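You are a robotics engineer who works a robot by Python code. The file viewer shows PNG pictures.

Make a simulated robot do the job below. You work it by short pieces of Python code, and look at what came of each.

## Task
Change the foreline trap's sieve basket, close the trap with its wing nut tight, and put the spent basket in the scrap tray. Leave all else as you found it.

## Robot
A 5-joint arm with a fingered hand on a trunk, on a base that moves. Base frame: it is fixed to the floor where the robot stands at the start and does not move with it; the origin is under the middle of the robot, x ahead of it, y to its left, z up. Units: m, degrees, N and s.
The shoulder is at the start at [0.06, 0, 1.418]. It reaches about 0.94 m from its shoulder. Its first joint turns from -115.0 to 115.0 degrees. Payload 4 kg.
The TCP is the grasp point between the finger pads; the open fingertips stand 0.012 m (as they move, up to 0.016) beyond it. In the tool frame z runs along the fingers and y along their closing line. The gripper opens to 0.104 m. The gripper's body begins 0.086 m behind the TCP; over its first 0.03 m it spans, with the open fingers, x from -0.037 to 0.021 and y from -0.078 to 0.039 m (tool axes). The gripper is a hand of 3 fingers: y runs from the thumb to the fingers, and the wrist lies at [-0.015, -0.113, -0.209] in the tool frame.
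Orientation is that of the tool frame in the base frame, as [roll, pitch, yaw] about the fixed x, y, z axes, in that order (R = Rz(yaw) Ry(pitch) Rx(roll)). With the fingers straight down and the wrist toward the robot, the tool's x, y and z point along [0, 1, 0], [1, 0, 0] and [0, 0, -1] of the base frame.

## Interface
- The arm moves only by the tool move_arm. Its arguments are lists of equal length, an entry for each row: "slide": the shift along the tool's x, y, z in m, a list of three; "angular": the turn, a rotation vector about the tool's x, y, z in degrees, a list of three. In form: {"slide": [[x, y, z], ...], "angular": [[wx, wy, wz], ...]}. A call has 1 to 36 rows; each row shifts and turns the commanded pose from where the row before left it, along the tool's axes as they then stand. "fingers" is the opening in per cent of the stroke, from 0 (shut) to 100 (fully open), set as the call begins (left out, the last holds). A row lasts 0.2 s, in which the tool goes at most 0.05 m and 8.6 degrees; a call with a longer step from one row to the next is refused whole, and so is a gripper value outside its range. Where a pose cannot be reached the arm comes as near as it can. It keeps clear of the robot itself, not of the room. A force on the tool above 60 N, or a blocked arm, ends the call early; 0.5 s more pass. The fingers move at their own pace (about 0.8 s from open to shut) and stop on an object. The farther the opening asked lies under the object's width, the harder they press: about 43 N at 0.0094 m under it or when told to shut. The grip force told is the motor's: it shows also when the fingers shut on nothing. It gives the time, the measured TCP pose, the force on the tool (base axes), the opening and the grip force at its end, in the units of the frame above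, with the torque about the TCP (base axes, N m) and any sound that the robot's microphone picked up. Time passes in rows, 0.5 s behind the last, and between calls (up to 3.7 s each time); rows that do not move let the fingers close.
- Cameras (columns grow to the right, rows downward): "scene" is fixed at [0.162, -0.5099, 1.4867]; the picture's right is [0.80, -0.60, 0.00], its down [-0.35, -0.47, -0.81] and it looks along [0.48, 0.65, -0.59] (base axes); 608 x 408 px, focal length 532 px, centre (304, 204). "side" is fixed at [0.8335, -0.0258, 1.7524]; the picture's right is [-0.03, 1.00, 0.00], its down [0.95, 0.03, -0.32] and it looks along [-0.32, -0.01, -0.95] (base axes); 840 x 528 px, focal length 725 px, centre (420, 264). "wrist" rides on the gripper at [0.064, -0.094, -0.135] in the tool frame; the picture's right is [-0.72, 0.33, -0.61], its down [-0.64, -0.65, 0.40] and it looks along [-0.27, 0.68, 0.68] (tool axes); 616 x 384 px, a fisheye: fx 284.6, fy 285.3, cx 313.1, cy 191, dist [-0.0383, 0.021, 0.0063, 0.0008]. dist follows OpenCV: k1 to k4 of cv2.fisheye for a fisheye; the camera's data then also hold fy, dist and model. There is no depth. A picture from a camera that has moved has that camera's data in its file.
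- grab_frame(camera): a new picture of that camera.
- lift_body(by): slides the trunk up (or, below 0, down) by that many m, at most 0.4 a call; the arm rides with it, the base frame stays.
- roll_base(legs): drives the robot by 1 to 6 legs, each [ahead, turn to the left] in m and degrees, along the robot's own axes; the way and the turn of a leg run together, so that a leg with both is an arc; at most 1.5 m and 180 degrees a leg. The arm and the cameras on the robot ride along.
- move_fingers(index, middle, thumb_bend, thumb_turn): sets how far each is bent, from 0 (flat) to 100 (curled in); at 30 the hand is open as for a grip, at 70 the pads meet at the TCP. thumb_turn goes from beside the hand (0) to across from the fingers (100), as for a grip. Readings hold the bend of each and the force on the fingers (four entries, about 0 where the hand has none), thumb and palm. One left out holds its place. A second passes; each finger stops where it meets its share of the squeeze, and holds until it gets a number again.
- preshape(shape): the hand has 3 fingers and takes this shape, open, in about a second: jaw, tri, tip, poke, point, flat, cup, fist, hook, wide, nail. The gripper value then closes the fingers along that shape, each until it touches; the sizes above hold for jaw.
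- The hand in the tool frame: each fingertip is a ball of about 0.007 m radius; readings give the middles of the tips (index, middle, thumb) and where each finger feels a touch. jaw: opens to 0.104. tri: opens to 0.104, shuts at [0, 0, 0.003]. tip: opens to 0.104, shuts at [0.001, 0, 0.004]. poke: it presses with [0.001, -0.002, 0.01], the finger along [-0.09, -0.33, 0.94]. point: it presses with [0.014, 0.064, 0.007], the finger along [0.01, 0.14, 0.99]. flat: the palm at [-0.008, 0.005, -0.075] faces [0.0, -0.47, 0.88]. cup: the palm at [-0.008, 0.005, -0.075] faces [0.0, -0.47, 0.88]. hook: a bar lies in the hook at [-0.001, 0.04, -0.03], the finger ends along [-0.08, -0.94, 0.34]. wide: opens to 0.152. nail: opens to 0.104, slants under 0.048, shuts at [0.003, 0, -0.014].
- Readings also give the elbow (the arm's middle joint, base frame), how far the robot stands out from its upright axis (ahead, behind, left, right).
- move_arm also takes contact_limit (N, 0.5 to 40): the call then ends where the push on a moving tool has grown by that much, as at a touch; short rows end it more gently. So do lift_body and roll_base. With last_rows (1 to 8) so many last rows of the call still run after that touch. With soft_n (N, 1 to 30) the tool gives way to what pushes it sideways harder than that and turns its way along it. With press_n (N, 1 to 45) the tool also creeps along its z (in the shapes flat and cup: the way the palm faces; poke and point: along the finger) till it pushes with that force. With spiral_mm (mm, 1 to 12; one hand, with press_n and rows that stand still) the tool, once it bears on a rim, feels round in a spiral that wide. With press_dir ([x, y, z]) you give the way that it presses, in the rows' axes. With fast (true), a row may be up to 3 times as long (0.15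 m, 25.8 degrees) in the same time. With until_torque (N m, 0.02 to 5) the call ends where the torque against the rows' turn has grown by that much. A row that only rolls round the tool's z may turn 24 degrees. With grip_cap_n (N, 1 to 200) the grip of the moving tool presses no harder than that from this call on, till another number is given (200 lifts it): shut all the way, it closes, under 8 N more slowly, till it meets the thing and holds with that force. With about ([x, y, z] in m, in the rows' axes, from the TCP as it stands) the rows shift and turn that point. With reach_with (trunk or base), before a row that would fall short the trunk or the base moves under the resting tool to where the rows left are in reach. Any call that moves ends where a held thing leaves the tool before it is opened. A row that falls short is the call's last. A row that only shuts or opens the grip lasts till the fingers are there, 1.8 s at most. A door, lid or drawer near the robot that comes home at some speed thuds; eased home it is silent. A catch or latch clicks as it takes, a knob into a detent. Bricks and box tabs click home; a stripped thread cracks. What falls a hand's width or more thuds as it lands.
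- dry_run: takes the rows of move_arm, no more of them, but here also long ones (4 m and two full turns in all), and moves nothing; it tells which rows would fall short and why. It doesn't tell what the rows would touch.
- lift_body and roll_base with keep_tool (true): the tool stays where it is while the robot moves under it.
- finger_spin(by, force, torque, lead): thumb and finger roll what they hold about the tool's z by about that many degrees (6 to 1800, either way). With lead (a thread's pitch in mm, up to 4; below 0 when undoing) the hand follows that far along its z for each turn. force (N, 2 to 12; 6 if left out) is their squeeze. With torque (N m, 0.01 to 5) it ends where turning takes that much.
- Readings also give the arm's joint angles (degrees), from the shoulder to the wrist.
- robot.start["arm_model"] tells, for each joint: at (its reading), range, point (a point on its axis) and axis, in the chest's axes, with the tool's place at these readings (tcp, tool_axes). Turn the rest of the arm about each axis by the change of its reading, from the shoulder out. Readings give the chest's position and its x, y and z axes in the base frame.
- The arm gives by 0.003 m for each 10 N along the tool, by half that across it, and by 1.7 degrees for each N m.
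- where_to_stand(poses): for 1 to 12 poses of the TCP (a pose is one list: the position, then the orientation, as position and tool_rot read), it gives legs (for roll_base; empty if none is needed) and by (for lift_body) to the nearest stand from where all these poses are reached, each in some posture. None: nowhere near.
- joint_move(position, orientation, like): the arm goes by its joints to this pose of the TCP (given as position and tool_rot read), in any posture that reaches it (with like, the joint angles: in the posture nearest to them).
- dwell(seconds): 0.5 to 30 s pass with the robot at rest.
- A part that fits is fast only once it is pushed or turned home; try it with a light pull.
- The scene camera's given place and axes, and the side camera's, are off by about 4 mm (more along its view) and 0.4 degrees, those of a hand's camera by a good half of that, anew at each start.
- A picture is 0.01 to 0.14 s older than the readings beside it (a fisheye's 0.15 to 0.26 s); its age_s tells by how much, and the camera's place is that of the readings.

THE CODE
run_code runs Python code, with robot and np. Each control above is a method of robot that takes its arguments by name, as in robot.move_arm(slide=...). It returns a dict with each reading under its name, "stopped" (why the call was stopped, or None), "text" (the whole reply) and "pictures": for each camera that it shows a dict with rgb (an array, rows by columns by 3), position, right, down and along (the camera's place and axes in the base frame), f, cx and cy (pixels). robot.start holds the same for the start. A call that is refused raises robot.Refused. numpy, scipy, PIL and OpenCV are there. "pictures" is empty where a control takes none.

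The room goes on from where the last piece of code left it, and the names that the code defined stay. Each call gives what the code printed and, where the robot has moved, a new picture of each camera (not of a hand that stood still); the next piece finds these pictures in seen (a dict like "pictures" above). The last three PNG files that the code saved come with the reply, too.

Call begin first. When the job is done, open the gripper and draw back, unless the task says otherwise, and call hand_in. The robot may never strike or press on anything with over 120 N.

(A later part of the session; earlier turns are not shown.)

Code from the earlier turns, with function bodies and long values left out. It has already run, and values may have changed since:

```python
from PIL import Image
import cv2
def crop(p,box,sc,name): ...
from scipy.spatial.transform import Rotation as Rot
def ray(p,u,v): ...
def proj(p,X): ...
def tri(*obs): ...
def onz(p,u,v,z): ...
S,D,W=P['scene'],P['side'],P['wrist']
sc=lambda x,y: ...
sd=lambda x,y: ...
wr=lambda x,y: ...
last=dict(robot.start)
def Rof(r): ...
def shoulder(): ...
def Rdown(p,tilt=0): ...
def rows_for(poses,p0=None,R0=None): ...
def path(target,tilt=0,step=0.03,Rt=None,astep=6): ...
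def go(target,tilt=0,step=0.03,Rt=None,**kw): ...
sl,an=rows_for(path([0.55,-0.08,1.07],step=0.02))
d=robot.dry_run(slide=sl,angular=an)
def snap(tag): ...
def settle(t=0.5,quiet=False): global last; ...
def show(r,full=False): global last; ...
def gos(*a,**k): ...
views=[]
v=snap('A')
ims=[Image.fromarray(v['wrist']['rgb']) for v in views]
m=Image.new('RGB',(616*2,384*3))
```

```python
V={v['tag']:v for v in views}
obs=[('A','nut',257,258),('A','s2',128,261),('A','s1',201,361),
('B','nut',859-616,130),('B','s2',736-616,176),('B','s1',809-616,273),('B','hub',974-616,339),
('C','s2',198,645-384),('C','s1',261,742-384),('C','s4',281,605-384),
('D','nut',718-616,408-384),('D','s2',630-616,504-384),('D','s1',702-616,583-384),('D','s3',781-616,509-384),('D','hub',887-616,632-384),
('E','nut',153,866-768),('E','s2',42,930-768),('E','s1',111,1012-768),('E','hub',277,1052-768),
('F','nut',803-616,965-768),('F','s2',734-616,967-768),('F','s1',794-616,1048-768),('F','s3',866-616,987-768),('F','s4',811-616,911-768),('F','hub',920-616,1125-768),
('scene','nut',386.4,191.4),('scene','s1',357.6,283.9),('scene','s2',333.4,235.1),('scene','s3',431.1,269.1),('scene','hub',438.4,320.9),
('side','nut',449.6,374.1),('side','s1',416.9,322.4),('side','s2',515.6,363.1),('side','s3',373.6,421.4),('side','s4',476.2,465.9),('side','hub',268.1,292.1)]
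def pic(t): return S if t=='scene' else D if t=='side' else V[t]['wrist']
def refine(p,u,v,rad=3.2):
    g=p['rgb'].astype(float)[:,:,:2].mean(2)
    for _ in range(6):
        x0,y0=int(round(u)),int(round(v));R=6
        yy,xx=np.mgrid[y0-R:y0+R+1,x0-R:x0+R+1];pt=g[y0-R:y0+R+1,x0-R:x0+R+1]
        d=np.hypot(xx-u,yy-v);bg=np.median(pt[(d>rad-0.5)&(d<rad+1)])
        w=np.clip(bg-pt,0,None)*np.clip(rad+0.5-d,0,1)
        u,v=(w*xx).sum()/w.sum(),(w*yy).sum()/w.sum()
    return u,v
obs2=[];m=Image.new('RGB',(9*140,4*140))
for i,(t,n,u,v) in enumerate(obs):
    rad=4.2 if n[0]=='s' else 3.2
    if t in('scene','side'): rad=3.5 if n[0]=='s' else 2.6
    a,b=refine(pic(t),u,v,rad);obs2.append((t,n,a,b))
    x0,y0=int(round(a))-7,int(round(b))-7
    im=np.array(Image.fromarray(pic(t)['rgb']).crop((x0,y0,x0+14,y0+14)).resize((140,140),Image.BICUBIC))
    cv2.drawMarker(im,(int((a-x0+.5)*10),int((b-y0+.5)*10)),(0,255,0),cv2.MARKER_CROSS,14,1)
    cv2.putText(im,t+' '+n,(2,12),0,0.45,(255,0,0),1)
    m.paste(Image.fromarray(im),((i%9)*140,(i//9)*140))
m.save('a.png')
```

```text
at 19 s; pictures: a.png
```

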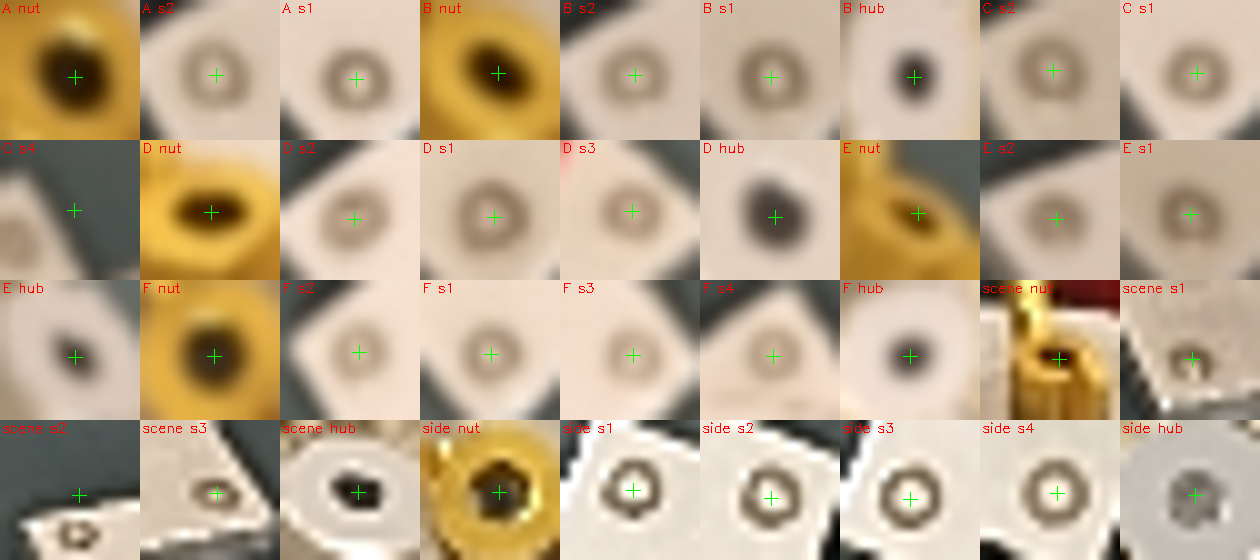

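```python
from scipy.optimize import least_squares
O=[o for o in obs2 if (o[0],o[1]) not in (('C','s4'),('scene','s2'))]+[('scene','s2',333.3,235.0)]
names=['nut','hub','s1','s2','s3','s4']
X0=np.array([[0.704,-0.003,0.983],[0.603,-0.218,0.927],[0.616,-0.042,0.851],[0.665,0.083,0.851],[0.742,-0.091,0.851],[0.79,0.034,0.851]])
def corr(p,c):
    A=np.stack([p['right'],p['down'],p['along']],1)
    U,_,Vt=np.linalg.svd(A);A=U@Vt
    q=dict(p);q['position']=np.array(p['position'])+A@c[:3]
    B=A@Rot.from_rotvec(c[3:]).as_matrix();q['right'],q['down'],q['along']=B.T
    return q
def res(x,pr=False):
    X=x[:18].reshape(6,3);cw,cs,cd=x[18:24],x[24:30],x[30:36];r=[]
    for t,n,u,v in O:
        p=corr(pic(t),cs if t=='scene' else cd if t=='side' else cw)
        e=proj(p,X[names.index(n)])[0]-[u,v];r+=list(e/0.4)
        if pr: print(t,n,e.round(2),end='; ')
    r+=list(cw[:3]/0.0025)+list(cw[3:]/np.radians(0.25))
    for c in (cs,cd): r+=list(c[:3]/[0.004,0.004,0.008])+list(c[3:]/np.radians(0.4))
    return np.array(r)
f=least_squares(res,np.r_[X0.ravel(),np.zeros(18)],x_scale=0.001)
res(f.x,True);print();print('cost',f.cost)
cov=np.linalg.inv(f.jac.T@f.jac);sg=np.sqrt(np.diag(cov))
for i,n in enumerate(names): print(n,f.x[3*i:3*i+3],sg[3*i:3*i+3])
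CW,CS,CD=f.x[18:24],f.x[24:30],f.x[30:36]
for c in (CW,CS,CD): print(c[:3],np.degrees(c[3:]))
print(f.x[6:18].reshape(4,3).mean(0))
```

```text
A nut [-0.8   0.08]; A s2 [-0.61 -0.33]; A s1 [-0.81 -0.46]; B nut [ 0.1  -0.69]; B s2 [-0.96 -0.26]; B s1 [-0.55  0.17]; B hub [-0.23  0.32]; C s2 [1.33 0.44]; C s1 [ 1.27 -0.29]; D nut [ 0.43 -0.45]; D s2 [-0.06  0.02]; D s1 [0.08 0.27]; D s3 [ 0.26 -0.08]; D hub [0.74 0.11]; E nut [-0.4   0.65]; E s2 [-0.03  0.37]; E s1 [0.16 0.04]; E hub [-0.37 -0.37]; F nut [0.38 0.51]; F s2 [0.27 0.16]; F s1 [0.15 0.05]; F s3 [-0.07  0.11]; F s4 [0. 0.]; F hub [-0.36 -0.25]; scene nut [ 0.12 -0.28]; scene s1 [-0.04  0.09]; scene s3 [-0.18  0.09]; scene hub [-0.04 -0.04]; side nut [-0.24 -0.15]; side s1 [-0.06 -0.22]; side s2 [0.15 0.26]; side s3 [0.12 0.09]; side s4 [ 0. -0.]; side hub [0.02 0.02]; scene s2 [0.1  0.12]; 
cost 39.021784500999956
nut [ 0.6993 -0.0019  0.9897] [0.0009 0.0014 0.0007]
hub [ 0.5991 -0.2148  0.9339] [0.001  0.0014 0.0007]
s1 [ 0.6125 -0.0394  0.859 ] [0.0009 0.0013 0.0007]
s2 [0.6616 0.0856 0.8578] [0.0009 0.0013 0.0007]
s3 [ 0.7375 -0.0882  0.8585] [0.0011 0.0015 0.0009]
s4 [0.786  0.0366 0.8588] [0.0012 0.0016 0.0026]
[ 0.0013  0.0019 -0.0049] [-0.1013 -0.152  -0.2372]
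[-0.0032 -0.0027  0.0019] [ 0.2284 -0.4297  0.1792]
[-0.0032 -0.0018 -0.0026] [-0.001   0.0449  0.1618]
[ 0.6994 -0.0013  0.8585]
at 19 s; pictures: none, as the robot has not moved
```

```python
CC={'wrist':CW,'scene':CS,'side':CD}
def cam(p,name): return corr(p,CC[name])
def overlay(p,name,center,half,sc,curves=(),pts=()):
    q=cam(p,name)
    c=proj(q,center)[0] if len(center)==3 else center
    x0,y0=int(c[0]-half),int(c[1]-half)
    im=np.array(Image.fromarray(p['rgb']).crop((x0,y0,x0+2*half,y0+2*half)).resize((2*half*sc,2*half*sc),Image.BICUBIC))
    f=lambda X:((proj(q,X)-[x0,y0]+.5)*sc).round().astype(np.int32)
    cols=[(0,255,0),(255,0,0),(0,128,255),(255,0,255),(0,255,255),(255,255,0)]
    for i,C in enumerate(curves): cv2.polylines(im,[f(C)],False,cols[i%6],1,cv2.LINE_AA)
    for X in pts: cv2.drawMarker(im,tuple(int(a) for a in f(X)[0]),(0,255,0),cv2.MARKER_CROSS,12,1)
    return im
def circ(c,r,z):
    a=np.linspace(0,2*np.pi,61);return np.stack([c[0]+r*np.cos(a),c[1]+r*np.sin(a),np.full(61,z)],1)
def ball(c,p,r=0.007):
    d=c-p['position'];d/=np.linalg.norm(d);e=np.cross(d,[0.3,0.2,1]);e/=np.linalg.norm(e);g=np.cross(d,e)
    a=np.linspace(0,2*np.pi,41)[:,None];return c+r*(np.cos(a)*e+np.sin(a)*g)
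def tips(r): return [np.array(r['position'])+Rof(r)@np.array(t) for t in r['fingertips']]
def grid(ims,n,name):
    h=max(i.shape[0] for i in ims);w=max(i.shape[1] for i in ims)
    m=Image.new('RGB',(w*n,h*int(np.ceil(len(ims)/n))))
    for i,im in enumerate(ims): m.paste(Image.fromarray(im),((i%n)*w,(i//n)*h))
    m.save(name)
AX=np.array([0.6993,-0.0017])
cur=[circ(AX,0.054,0.9615),circ(AX,0.015,0.9615),circ(AX,0.015,0.9765),circ(AX,0.0075,0.9897),circ(AX,0.0075,0.9765)]
c3=[*AX,0.975]
grid([overlay(V['A']['wrist'],'wrist',c3,60,5,cur),overlay(V['B']['wrist'],'wrist',c3,60,5,cur),overlay(V['E']['wrist'],'wrist',c3,50,6,cur),overlay(S,'scene',c3,37,8,cur)],2,'a.png')
ims=[]
for t,n in [('B','wrist'),('B','scene'),('D','scene'),('C','scene'),('D','side'),('F','scene')]:
    r=V[t]['r'];p=V[t][n];ims.append(overlay(p,n,r['position'],100 if n=='wrist' else 66,4 if n=='wrist' else 6,[ball(c,p) for c in tips(r)]))
grid(ims[:4],2,'b.png')
c3=[*AX,0.987]
grid([overlay(V[t]['wrist'],'wrist',c3,30,10) for t in 'ABEF'],2,'c.png')
```

```text
at 19 s; pictures: a.png, b.png, c.png
```

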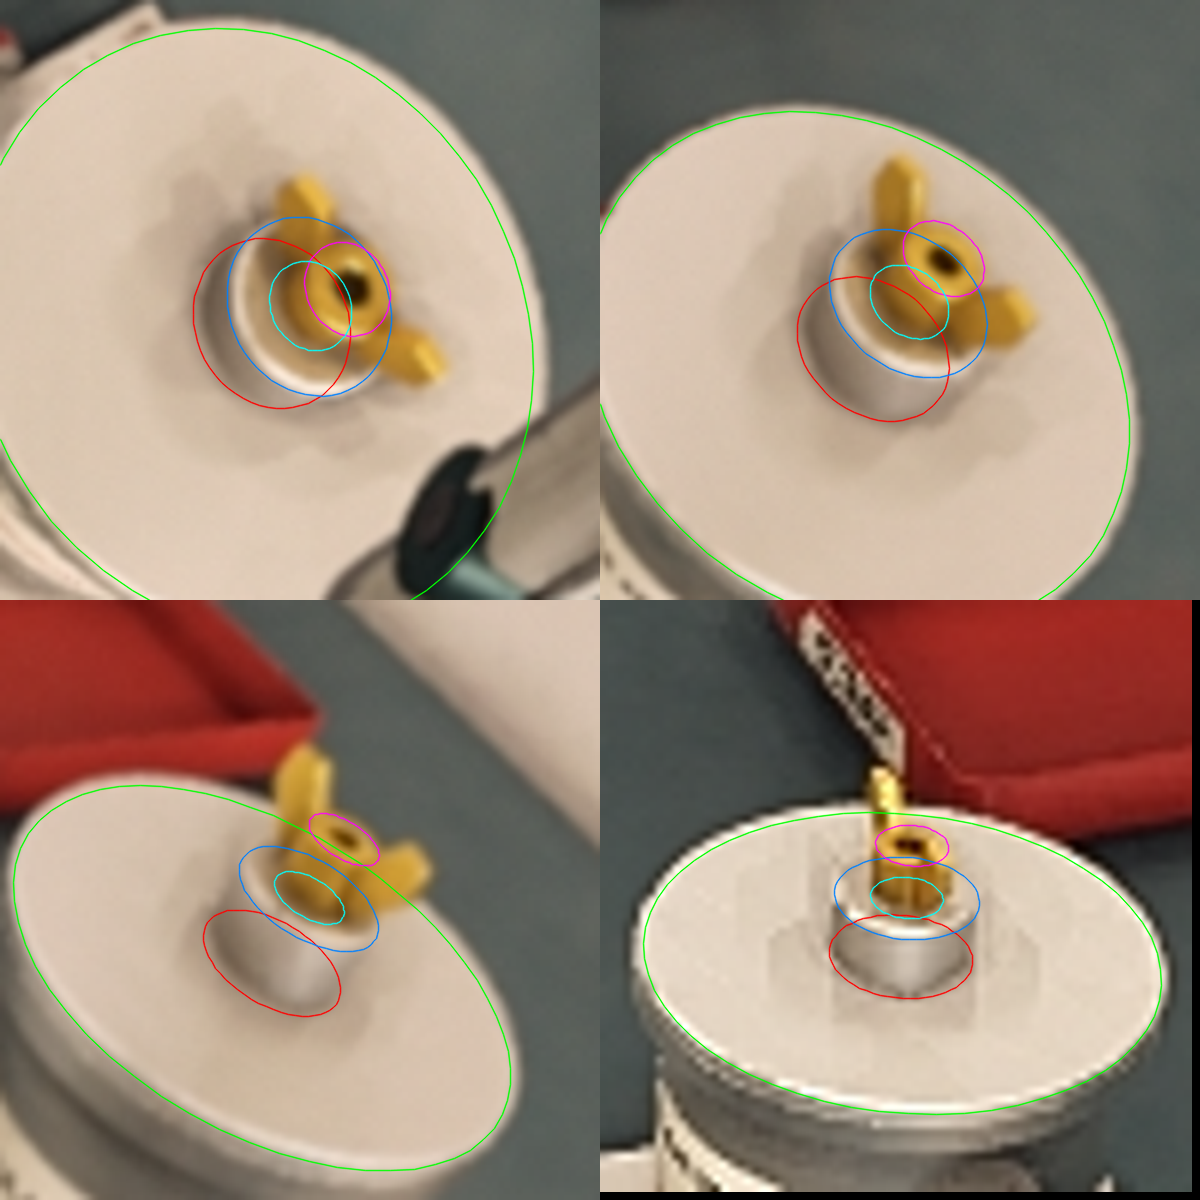

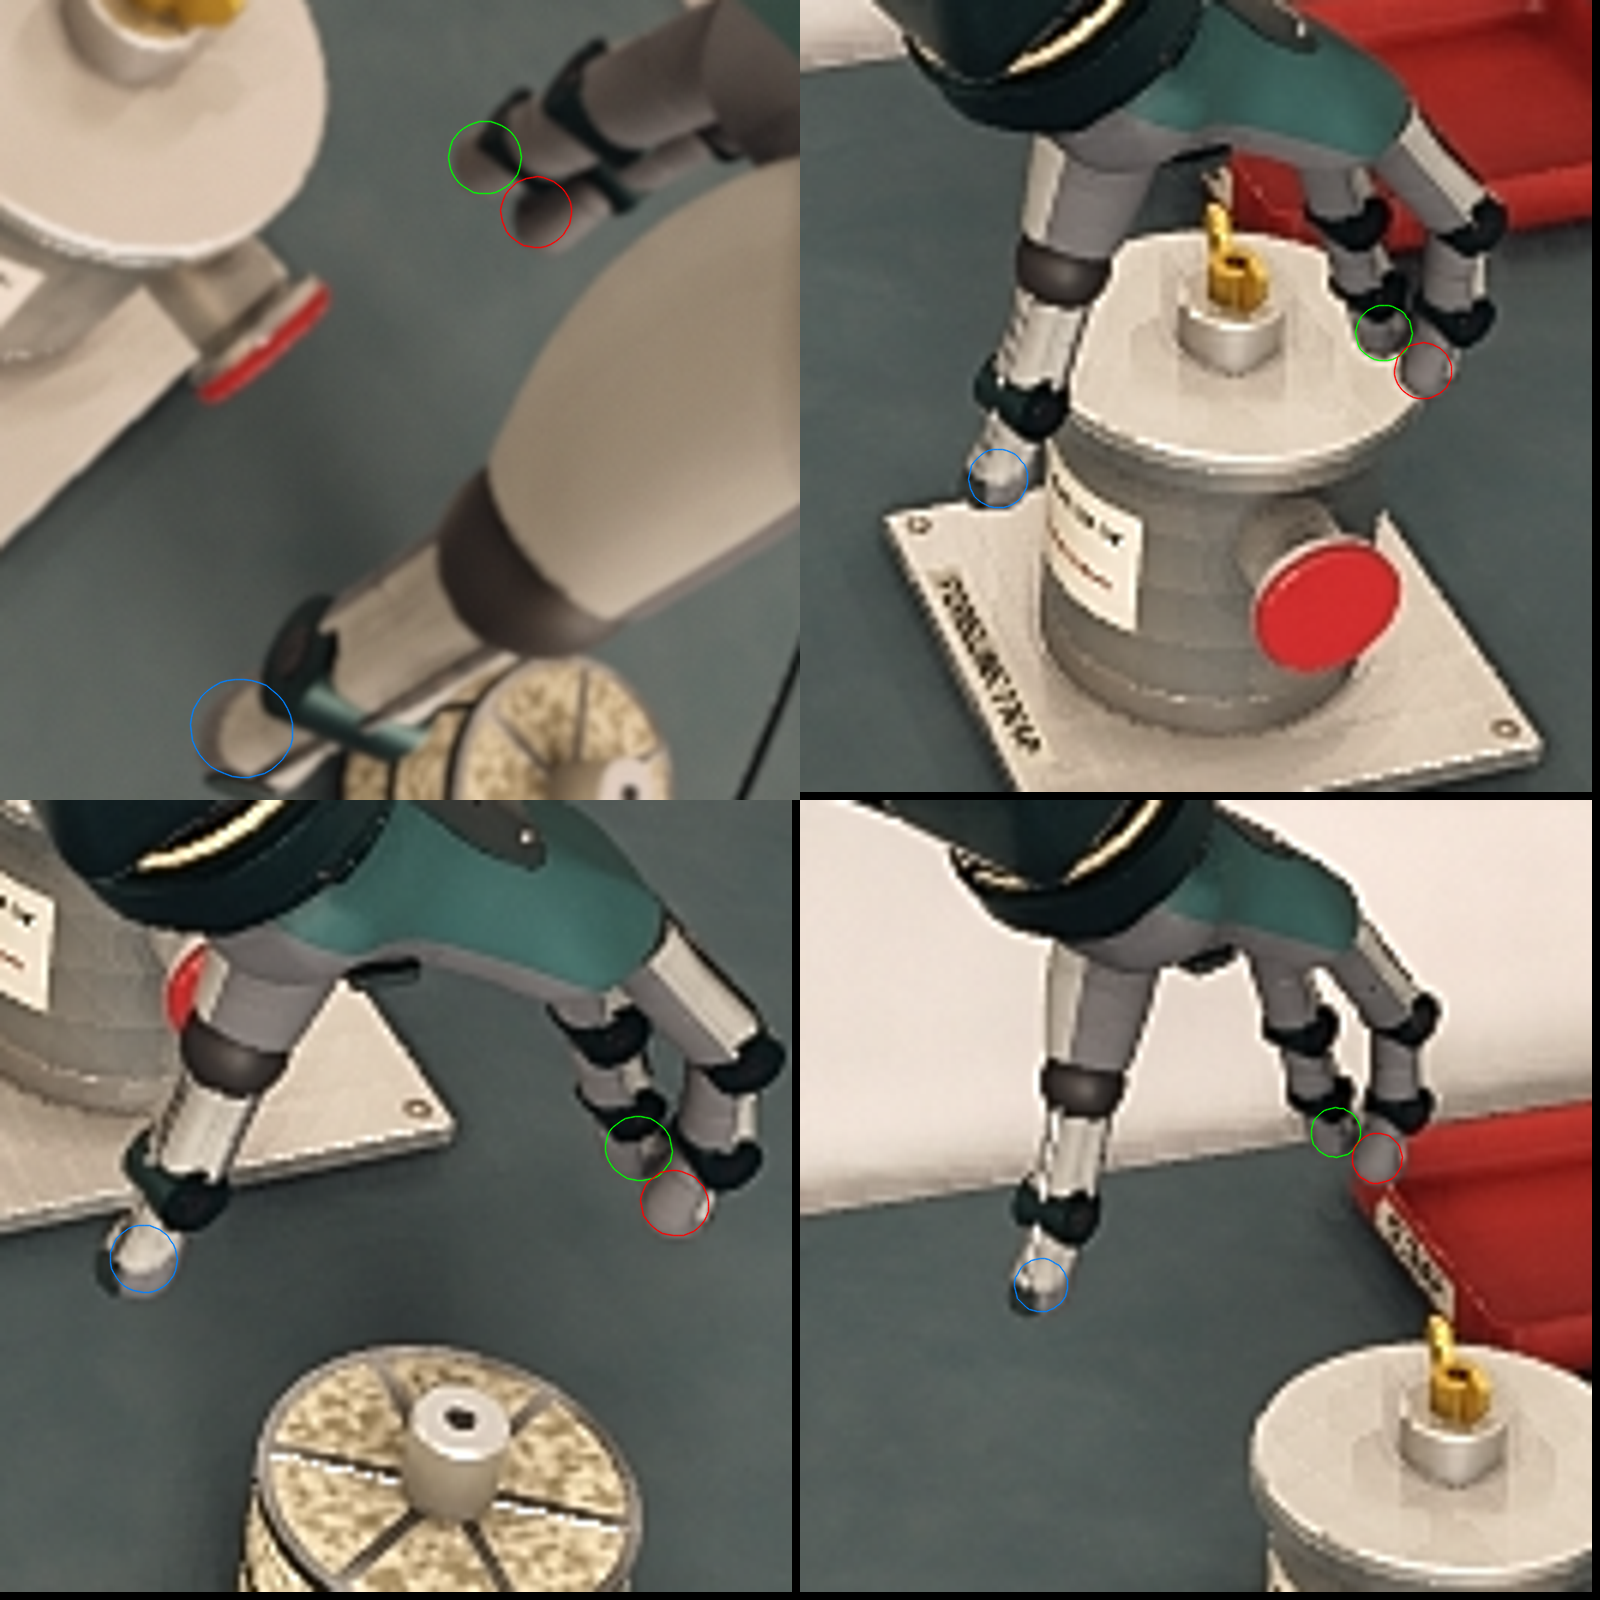

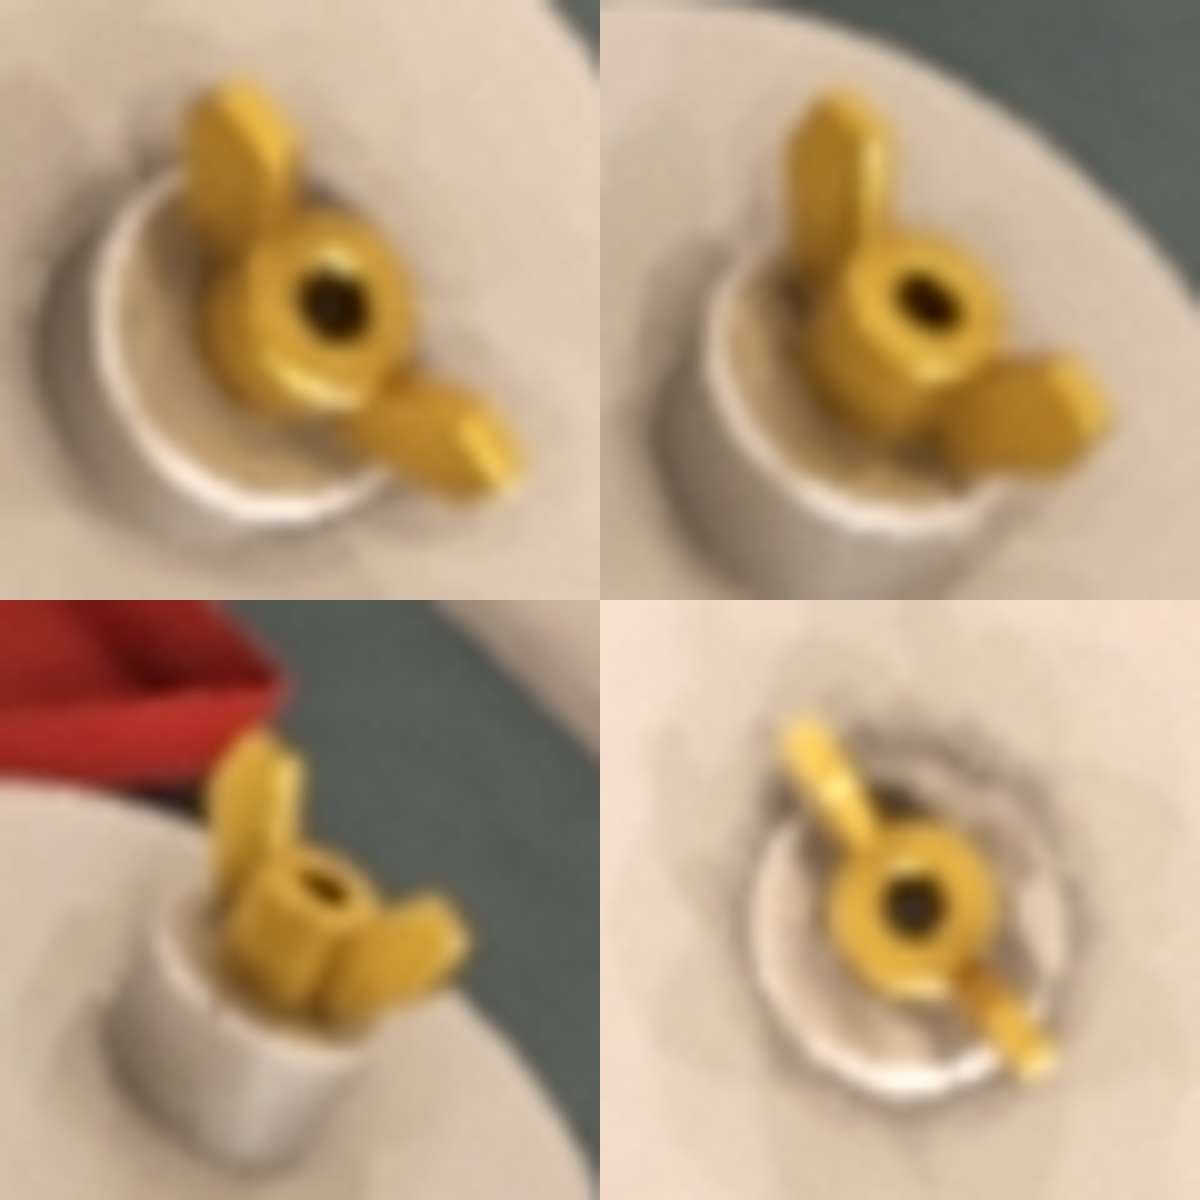

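```python
gos([0.698,-0.002,1.04])
r=show(robot.preshape(shape='tip'));print(r['fingertips'],r['bend'])
for f_ in (40,14,0,35):
    r=show(robot.move_arm(slide=[[0,0,0]]*3,angular=[[0,0,0]]*3,fingers=f_));print(f_,r['fingertips'],r['bend'])
    if f_==14: v=snap('tip14')
def look(center=None,curves=(),hw=70,hs=45,name='a.png',balls=False):
    v=snap('l');c=np.array(last['position']) if center is None else np.array(center)
    ims=[]
    for n,h in (('wrist',hw),('scene',hs)):
        cs=list(curves)+([ball(t,v[n]) for t in tips(last)] if balls else [])
        ims.append(overlay(v[n],n,c,h,int(round(350/h)),cs))
    grid(ims,2,name);return v
grid([overlay(v[n],n,np.array(last['position']),70,5) for n in ('wrist','scene')],2,'b.png')
look([0.699,-0.002,1.01],balls=True,hw=70,hs=58);
```

```text
t 19.8 pos [0.6986, -0.0032, 1.0391] rot [-180.0, 0.0, 88.3] F [-0.5, -0.6, 0.4] T [-0.02, 0.02, 0.0] open 0.1039 g 0.1 ff [0.0, 0.0, 0.0, 0.1, 0.1, 0.0] STOP: None
t 20.3 pos [0.6989, -0.0029, 1.0389] rot [-179.9, -0.1, 88.3] F [-0.2, -0.3, 0.2] T [0.03, 0.03, -0.03] open 0.1039 g 0.1 ff [0.0, 0.0, 0.0, 0.1, 0.0, 0.0] STOP: None
   > mean force: [0.06, 0.03, 0.29]
t 21.2 pos [0.699, -0.0029, 1.0389] rot [-179.9, -0.1, 88.3] F [0.2, 0.0, 0.2] T [-0.04, 0.01, 0.03] open 0.0978 g 0.2 ff [0.0, 0.0, 0.0, 0.0, 0.1, 0.1] STOP: None
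[[-0.0005, 0.0581, 0.0019], [-0.0092, -0.0029, -0.0464], [0.0001, -0.059, 0.0019]] [31.0, 92.0, 30.0, 97.0]
t 23.3 pos [0.699, -0.0029, 1.0389] rot [-179.9, -0.1, 88.3] F [-0.9, -0.6, 0.4] T [0.01, -0.01, -0.01] open 0.0398 g 0.1 ff [0.0, 0.0, 0.0, 0.0, 0.1, 0.0] STOP: None
   > mean force: [-0.15, 0.18, 0.07]
40 [[0.0, 0.0278, 0.004], [-0.0093, -0.0047, -0.0467], [-0.0001, -0.0292, 0.003]] [53.0, 93.0, 55.0, 100.0]
t 24.7 pos [0.699, -0.0029, 1.0389] rot [-179.9, -0.1, 88.3] F [0.3, -0.6, -1.1] T [-0.04, 0.0, 0.02] open 0.0117 g 0.1 ff [0.0, 0.0, 0.0, 0.1, 0.0, 0.0] STOP: None
   > mean force: [-0.11, 0.07, 0.06]
14 [[0.0007, 0.0142, 0.0042], [-0.0093, -0.0047, -0.0467], [-0.0003, -0.0156, 0.0027]] [64.0, 93.0, 65.0, 100.0]
t 26.2 pos [0.699, -0.0029, 1.0389] rot [-179.9, -0.1, 88.3] F [0.1, -0.7, 0.4] T [0.01, 0.0, 0.0] open 0.0 g 43.1 ff [0.0, 0.0, 0.0, 0.1, 0.0, 0.0] STOP: None
   > mean force: [-0.21, 0.04, -0.21]
0 [[0.006, -0.0185, -0.0068], [-0.0098, -0.0009, -0.0533], [-0.0067, 0.0101, -0.004]] [78.0, 96.0, 74.0, 100.0]
t 27.6 pos [0.699, -0.0029, 1.0389] rot [-179.9, -0.1, 88.3] F [0.0, -0.2, 0.2] T [-0.01, -0.01, 0.02] open 0.0346 g 0.0 ff [0.0, 0.0, 0.0, 0.0, 0.0, 0.0] STOP: None
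   > mean force: [0.04, 0.11, -0.15]
35 [[0.0003, 0.0254, 0.004], [-0.0087, -0.0044, -0.0473], [-0.0006, -0.026, 0.0029]] [55.0, 93.0, 57.0, 100.0]
at 28 s; pictures: scene, wrist, side, b.png, a.png
```

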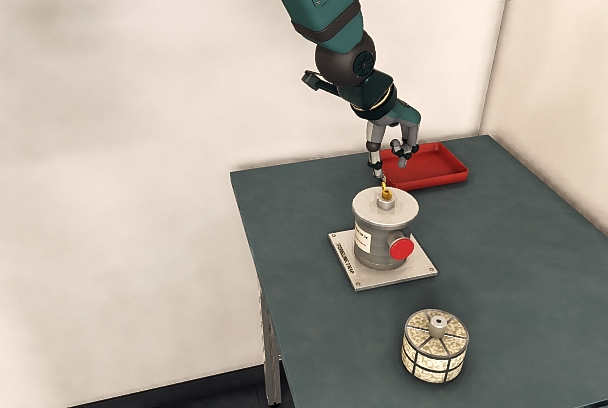

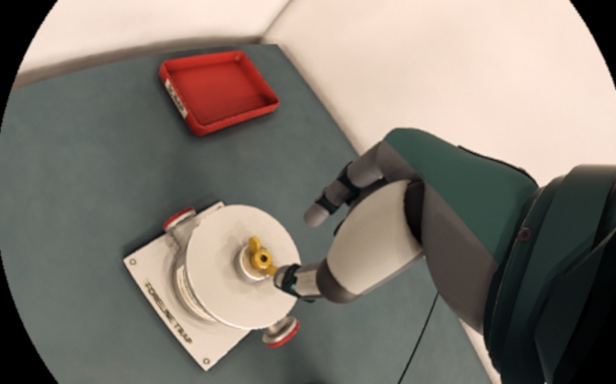

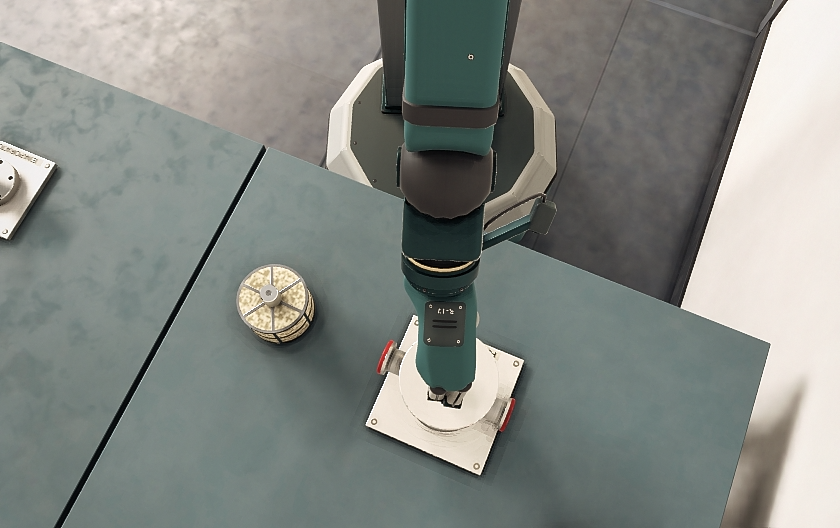

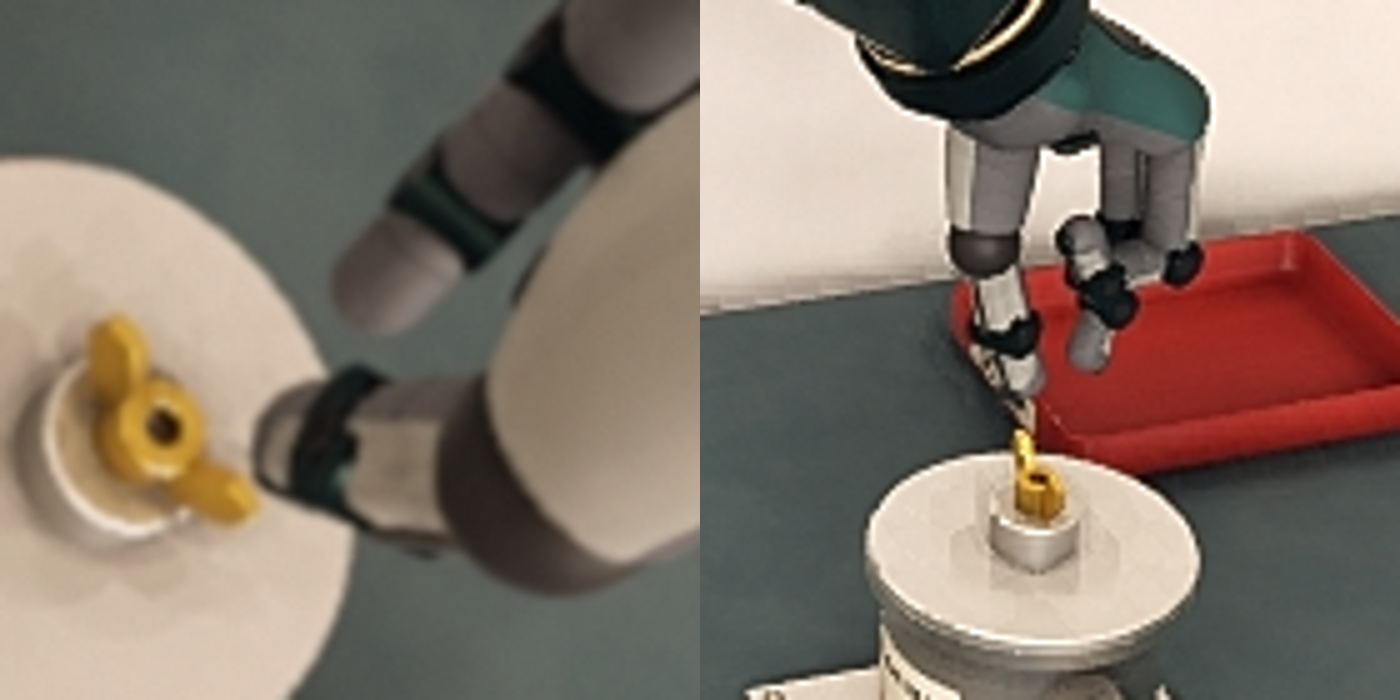

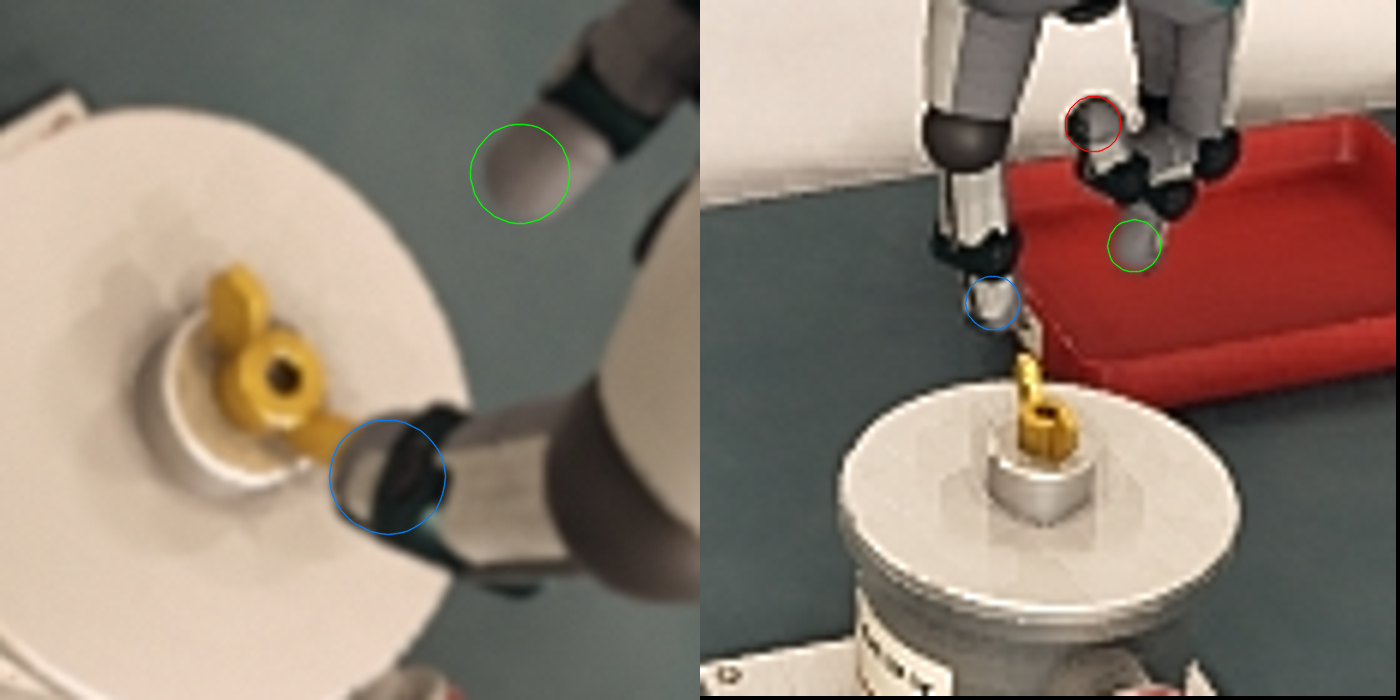

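```python
def fine(target,tol=0.0005,n=3,tilt=0,**kw):
    for i in range(n):
        e=np.array(target)-last['position']
        if np.abs(e).max()<tol: break
        sl,an=rows_for(path(target,tilt,0.01));sl+=[[0,0,0]]*2;an+=[[0,0,0]]*2
        r=robot.move_arm(slide=sl,angular=an,**kw);globals()['last']=r
        if r['stopped']: break
    return show(last)
go([0.6998,-0.0017,1.0],step=0.01,contact_limit=5);settle(quiet=True)
fine([0.6998,-0.0017,0.9905],contact_limit=5)
cur=[circ(AX,0.0155,0.9775),circ(AX,0.0075,0.9897)]
look([*AX,0.985],cur,hw=60,hs=35,balls=True);
```

```text
t 29.6 pos [0.7008, -0.0007, 1.001] rot [179.8, 0.0, 88.7] F [0.8, 0.1, -0.5] T [-0.03, 0.0, 0.01] open 0.0346 g 0.1 ff [0.1, 0.1, 0.0, 0.1, 0.0, 0.0] STOP: None
t 31.1 pos [0.6997, -0.0019, 0.9904] rot [179.8, 0.1, 88.7] F [0.5, -0.2, -0.2] T [0.02, 0.02, -0.01] open 0.0346 g 0.0 ff [0.0, 0.0, 0.0, 0.0, 0.0, 0.0] STOP: None
   > mean force: [0.14, 0.48, 0.07]
at 31 s; pictures: scene, wrist, side, a.png
```

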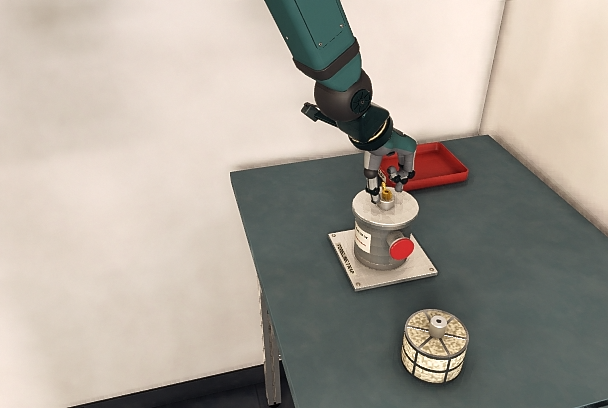

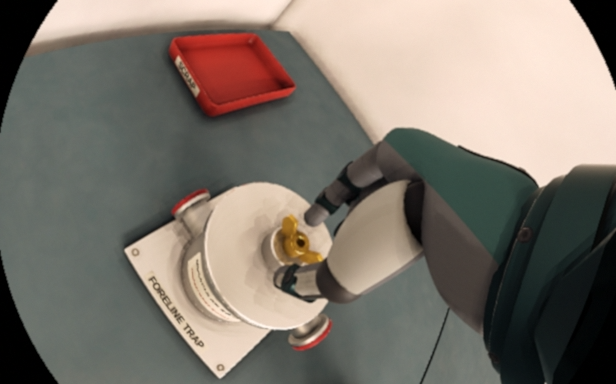

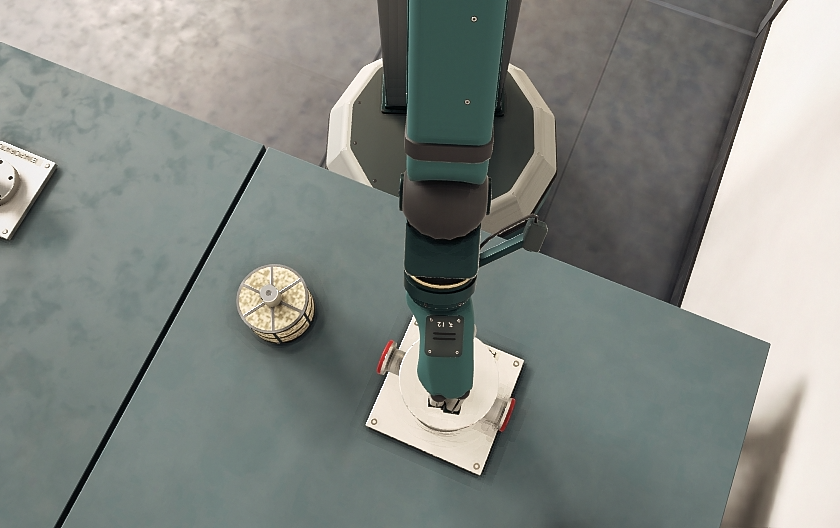

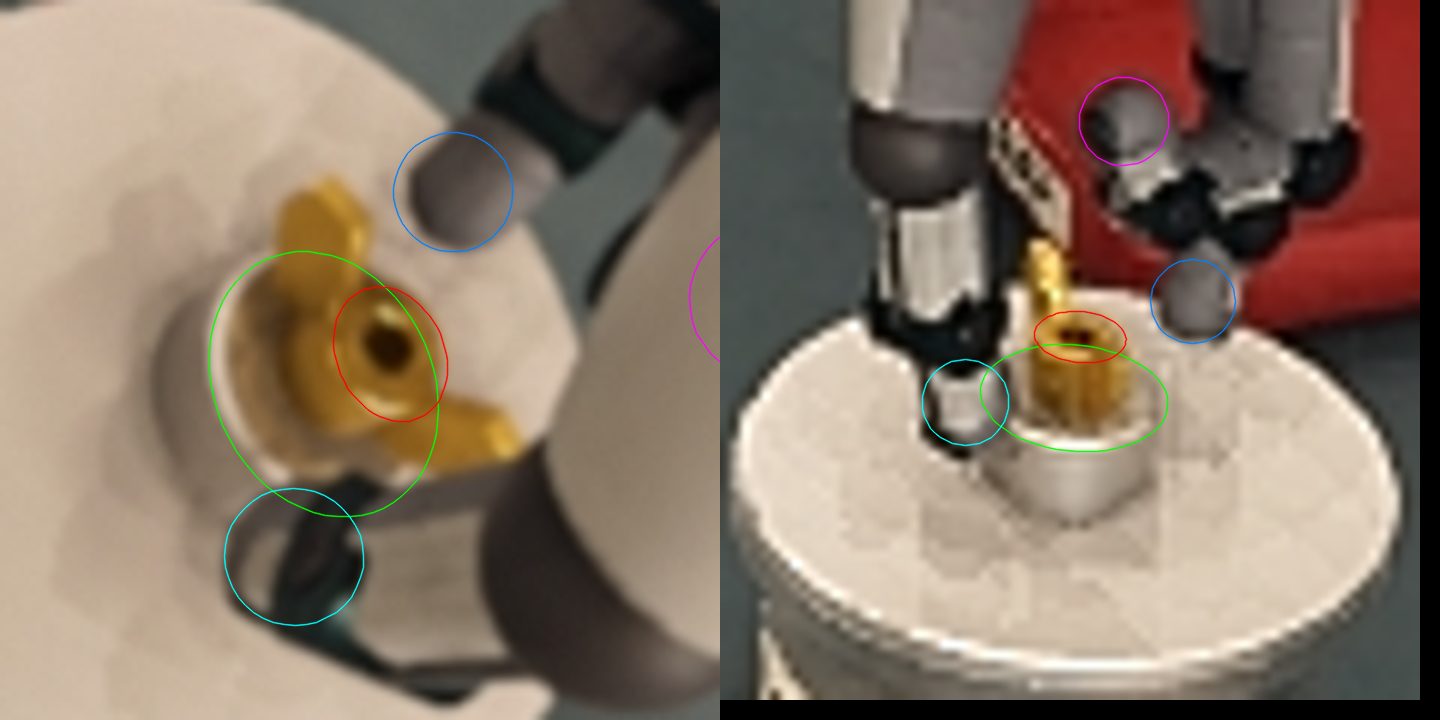

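```python
Z3=[[0,0,0]]
def grip(f,cap=None,n=3,**kw):
    k=dict(kw)
    if cap is not None: k['grip_cap_n']=cap
    r=show(robot.move_arm(slide=Z3*n,angular=Z3*n,fingers=f,**k));print('   tips',r['fingertips'],r['bend']);return r
r=grip(0,cap=8,n=6)
print(r['text'])
look([*AX,0.985],hw=45,hs=29,balls=False);
```

```text
t 33.5 pos [0.6993, -0.0019, 0.9904] rot [179.7, 0.2, 88.6] F [4.0, 0.5, 0.2] T [-0.02, -0.03, 0.0] open 0.0072 g 7.9 ff [9.9, 0.1, 0.0, 0.0, 6.9, 0.0] STOP: None
   > mean force: [1.45, 0.06, 0.45]
   > touch: [[0.0009, 0.0071, 0.0054], -, [0.0001, -0.0075, 0.0032]]
   tips [[0.0012, 0.0114, 0.0049], [-0.0097, -0.0028, -0.0552], [0.0, -0.0136, 0.0031]] [65.0, 98.0, 66.0, 100.0]
t: 33.5
position: [0.6993, -0.0019, 0.9904]
tool_rot: [179.7, 0.2, 88.6]
wrist_force: [4.0, 0.5, 0.2]
mean force: [1.45, 0.06, 0.45]
ft_torque: [-0.02, -0.03, 0.0]
opening: 0.0072
grasp_force: 7.9
shape: tip
bend: [65.0, 98.0, 66.0, 100.0]
finger forces: [9.9, 0.1, 0.0, 0.0, 6.9, 0.0]
fingertips: [[0.0012, 0.0114, 0.0049], [-0.0097, -0.0028, -0.0552], [0.0, -0.0136, 0.0031]]
touch: [[0.0009, 0.0071, 0.0054], -, [0.0001, -0.0075, 0.0032]]
joint angles: [1.5, 70.0, 0.0, 83.1, 0.0, -10.4, -0.2]
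elbow: [0.3908, -0.0105, 1.5004]
joints allow a turn about the tool's z of: [0.0, 0.0]
trunk travel left (down, up): [-0.931, 0.059]
robot x, y, heading: [-0.0009, -0.001, 0.2]
stands out: [0.743, 0.286, 0.326, 0.326]
chest position: [0.0001, -0.0004, 1.4189]
chest axes: [[1.0, 0.0, -0.0003], [0.0, 1.0, -0.0001], [0.0003, 0.0001, 1.0]]
at 34 s; pictures: scene, wrist, side, a.png
```

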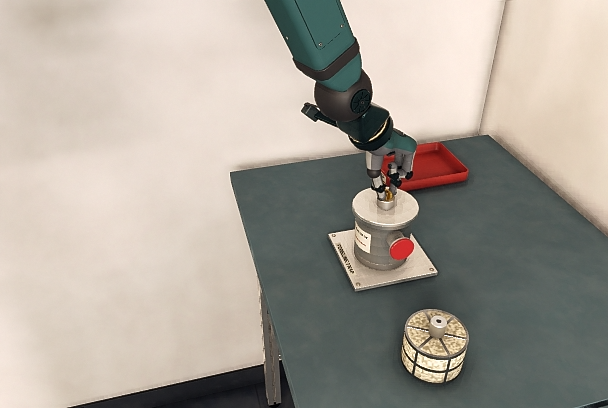

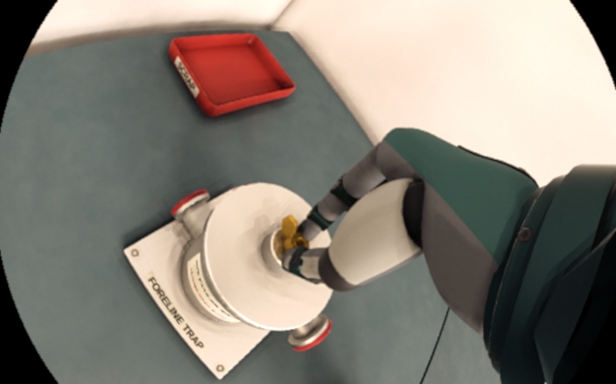

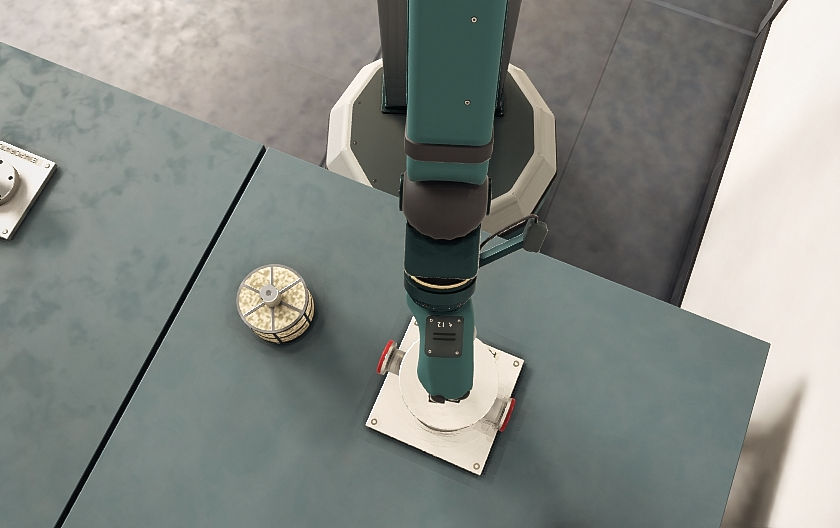

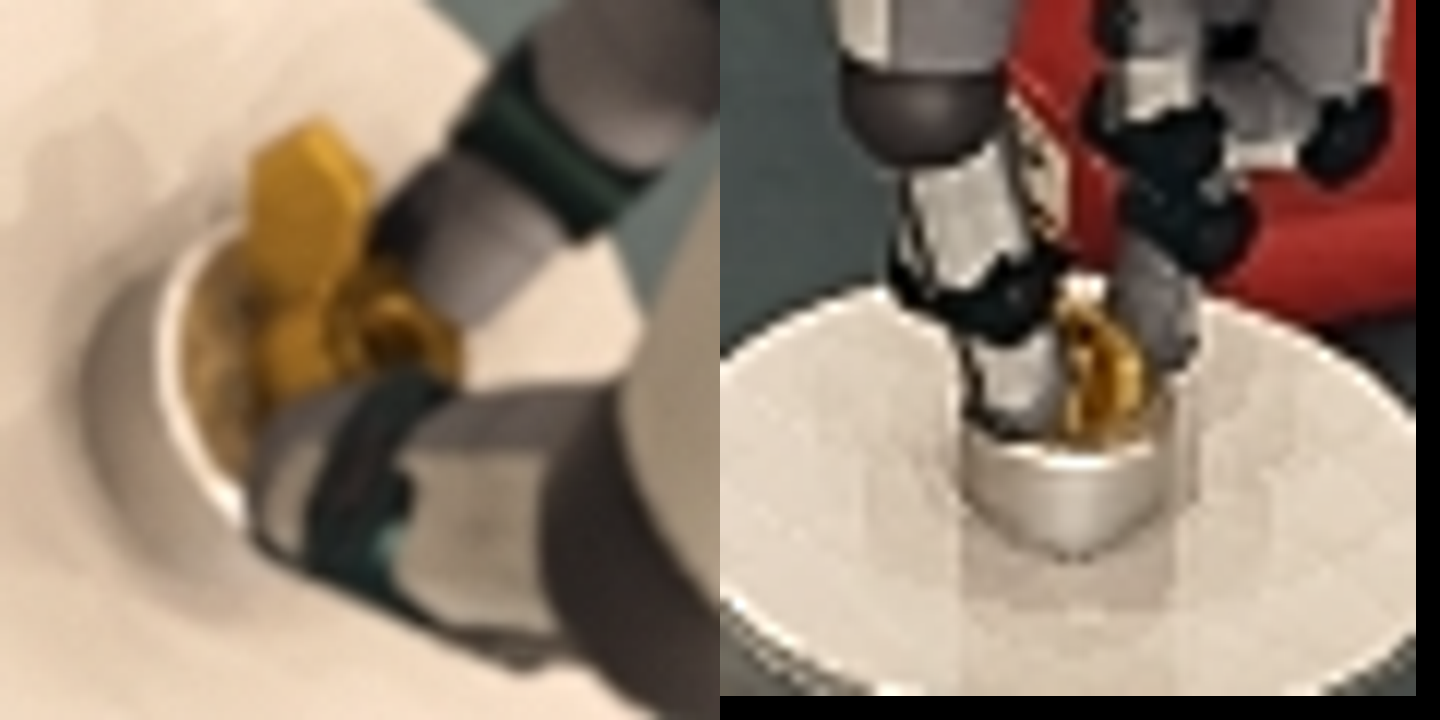

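```python
r=show(robot.finger_spin(by=-40,force=10,lead=-1.0));print(r['fingertips'])
look([*AX,0.985],hw=45,hs=29,balls=False);
```

```text
t 36.1 pos [0.7018, -0.0028, 0.99] rot [179.8, 0.1, 88.5] F [1.3, -0.4, 0.3] T [0.0, -0.05, -0.02] open 0.0085 g 10.2 ff [11.0, 0.1, 0.1, 0.1, 9.5, 0.0] STOP: the wrist has no room to roll
   > mean force: [1.51, -0.41, 0.43]
   > touch: [[0.0014, 0.0065, 0.0051], -, [-0.0006, -0.0086, 0.0026]]
   > fingers rolled: 0.0
   > strokes: 0
   > stopped: the wrist has no room to roll
[[0.0012, 0.0102, 0.004], [-0.0089, -0.0017, -0.0592], [0.0, -0.0136, 0.0031]]
at 36 s; pictures: scene, wrist, side, a.png
```

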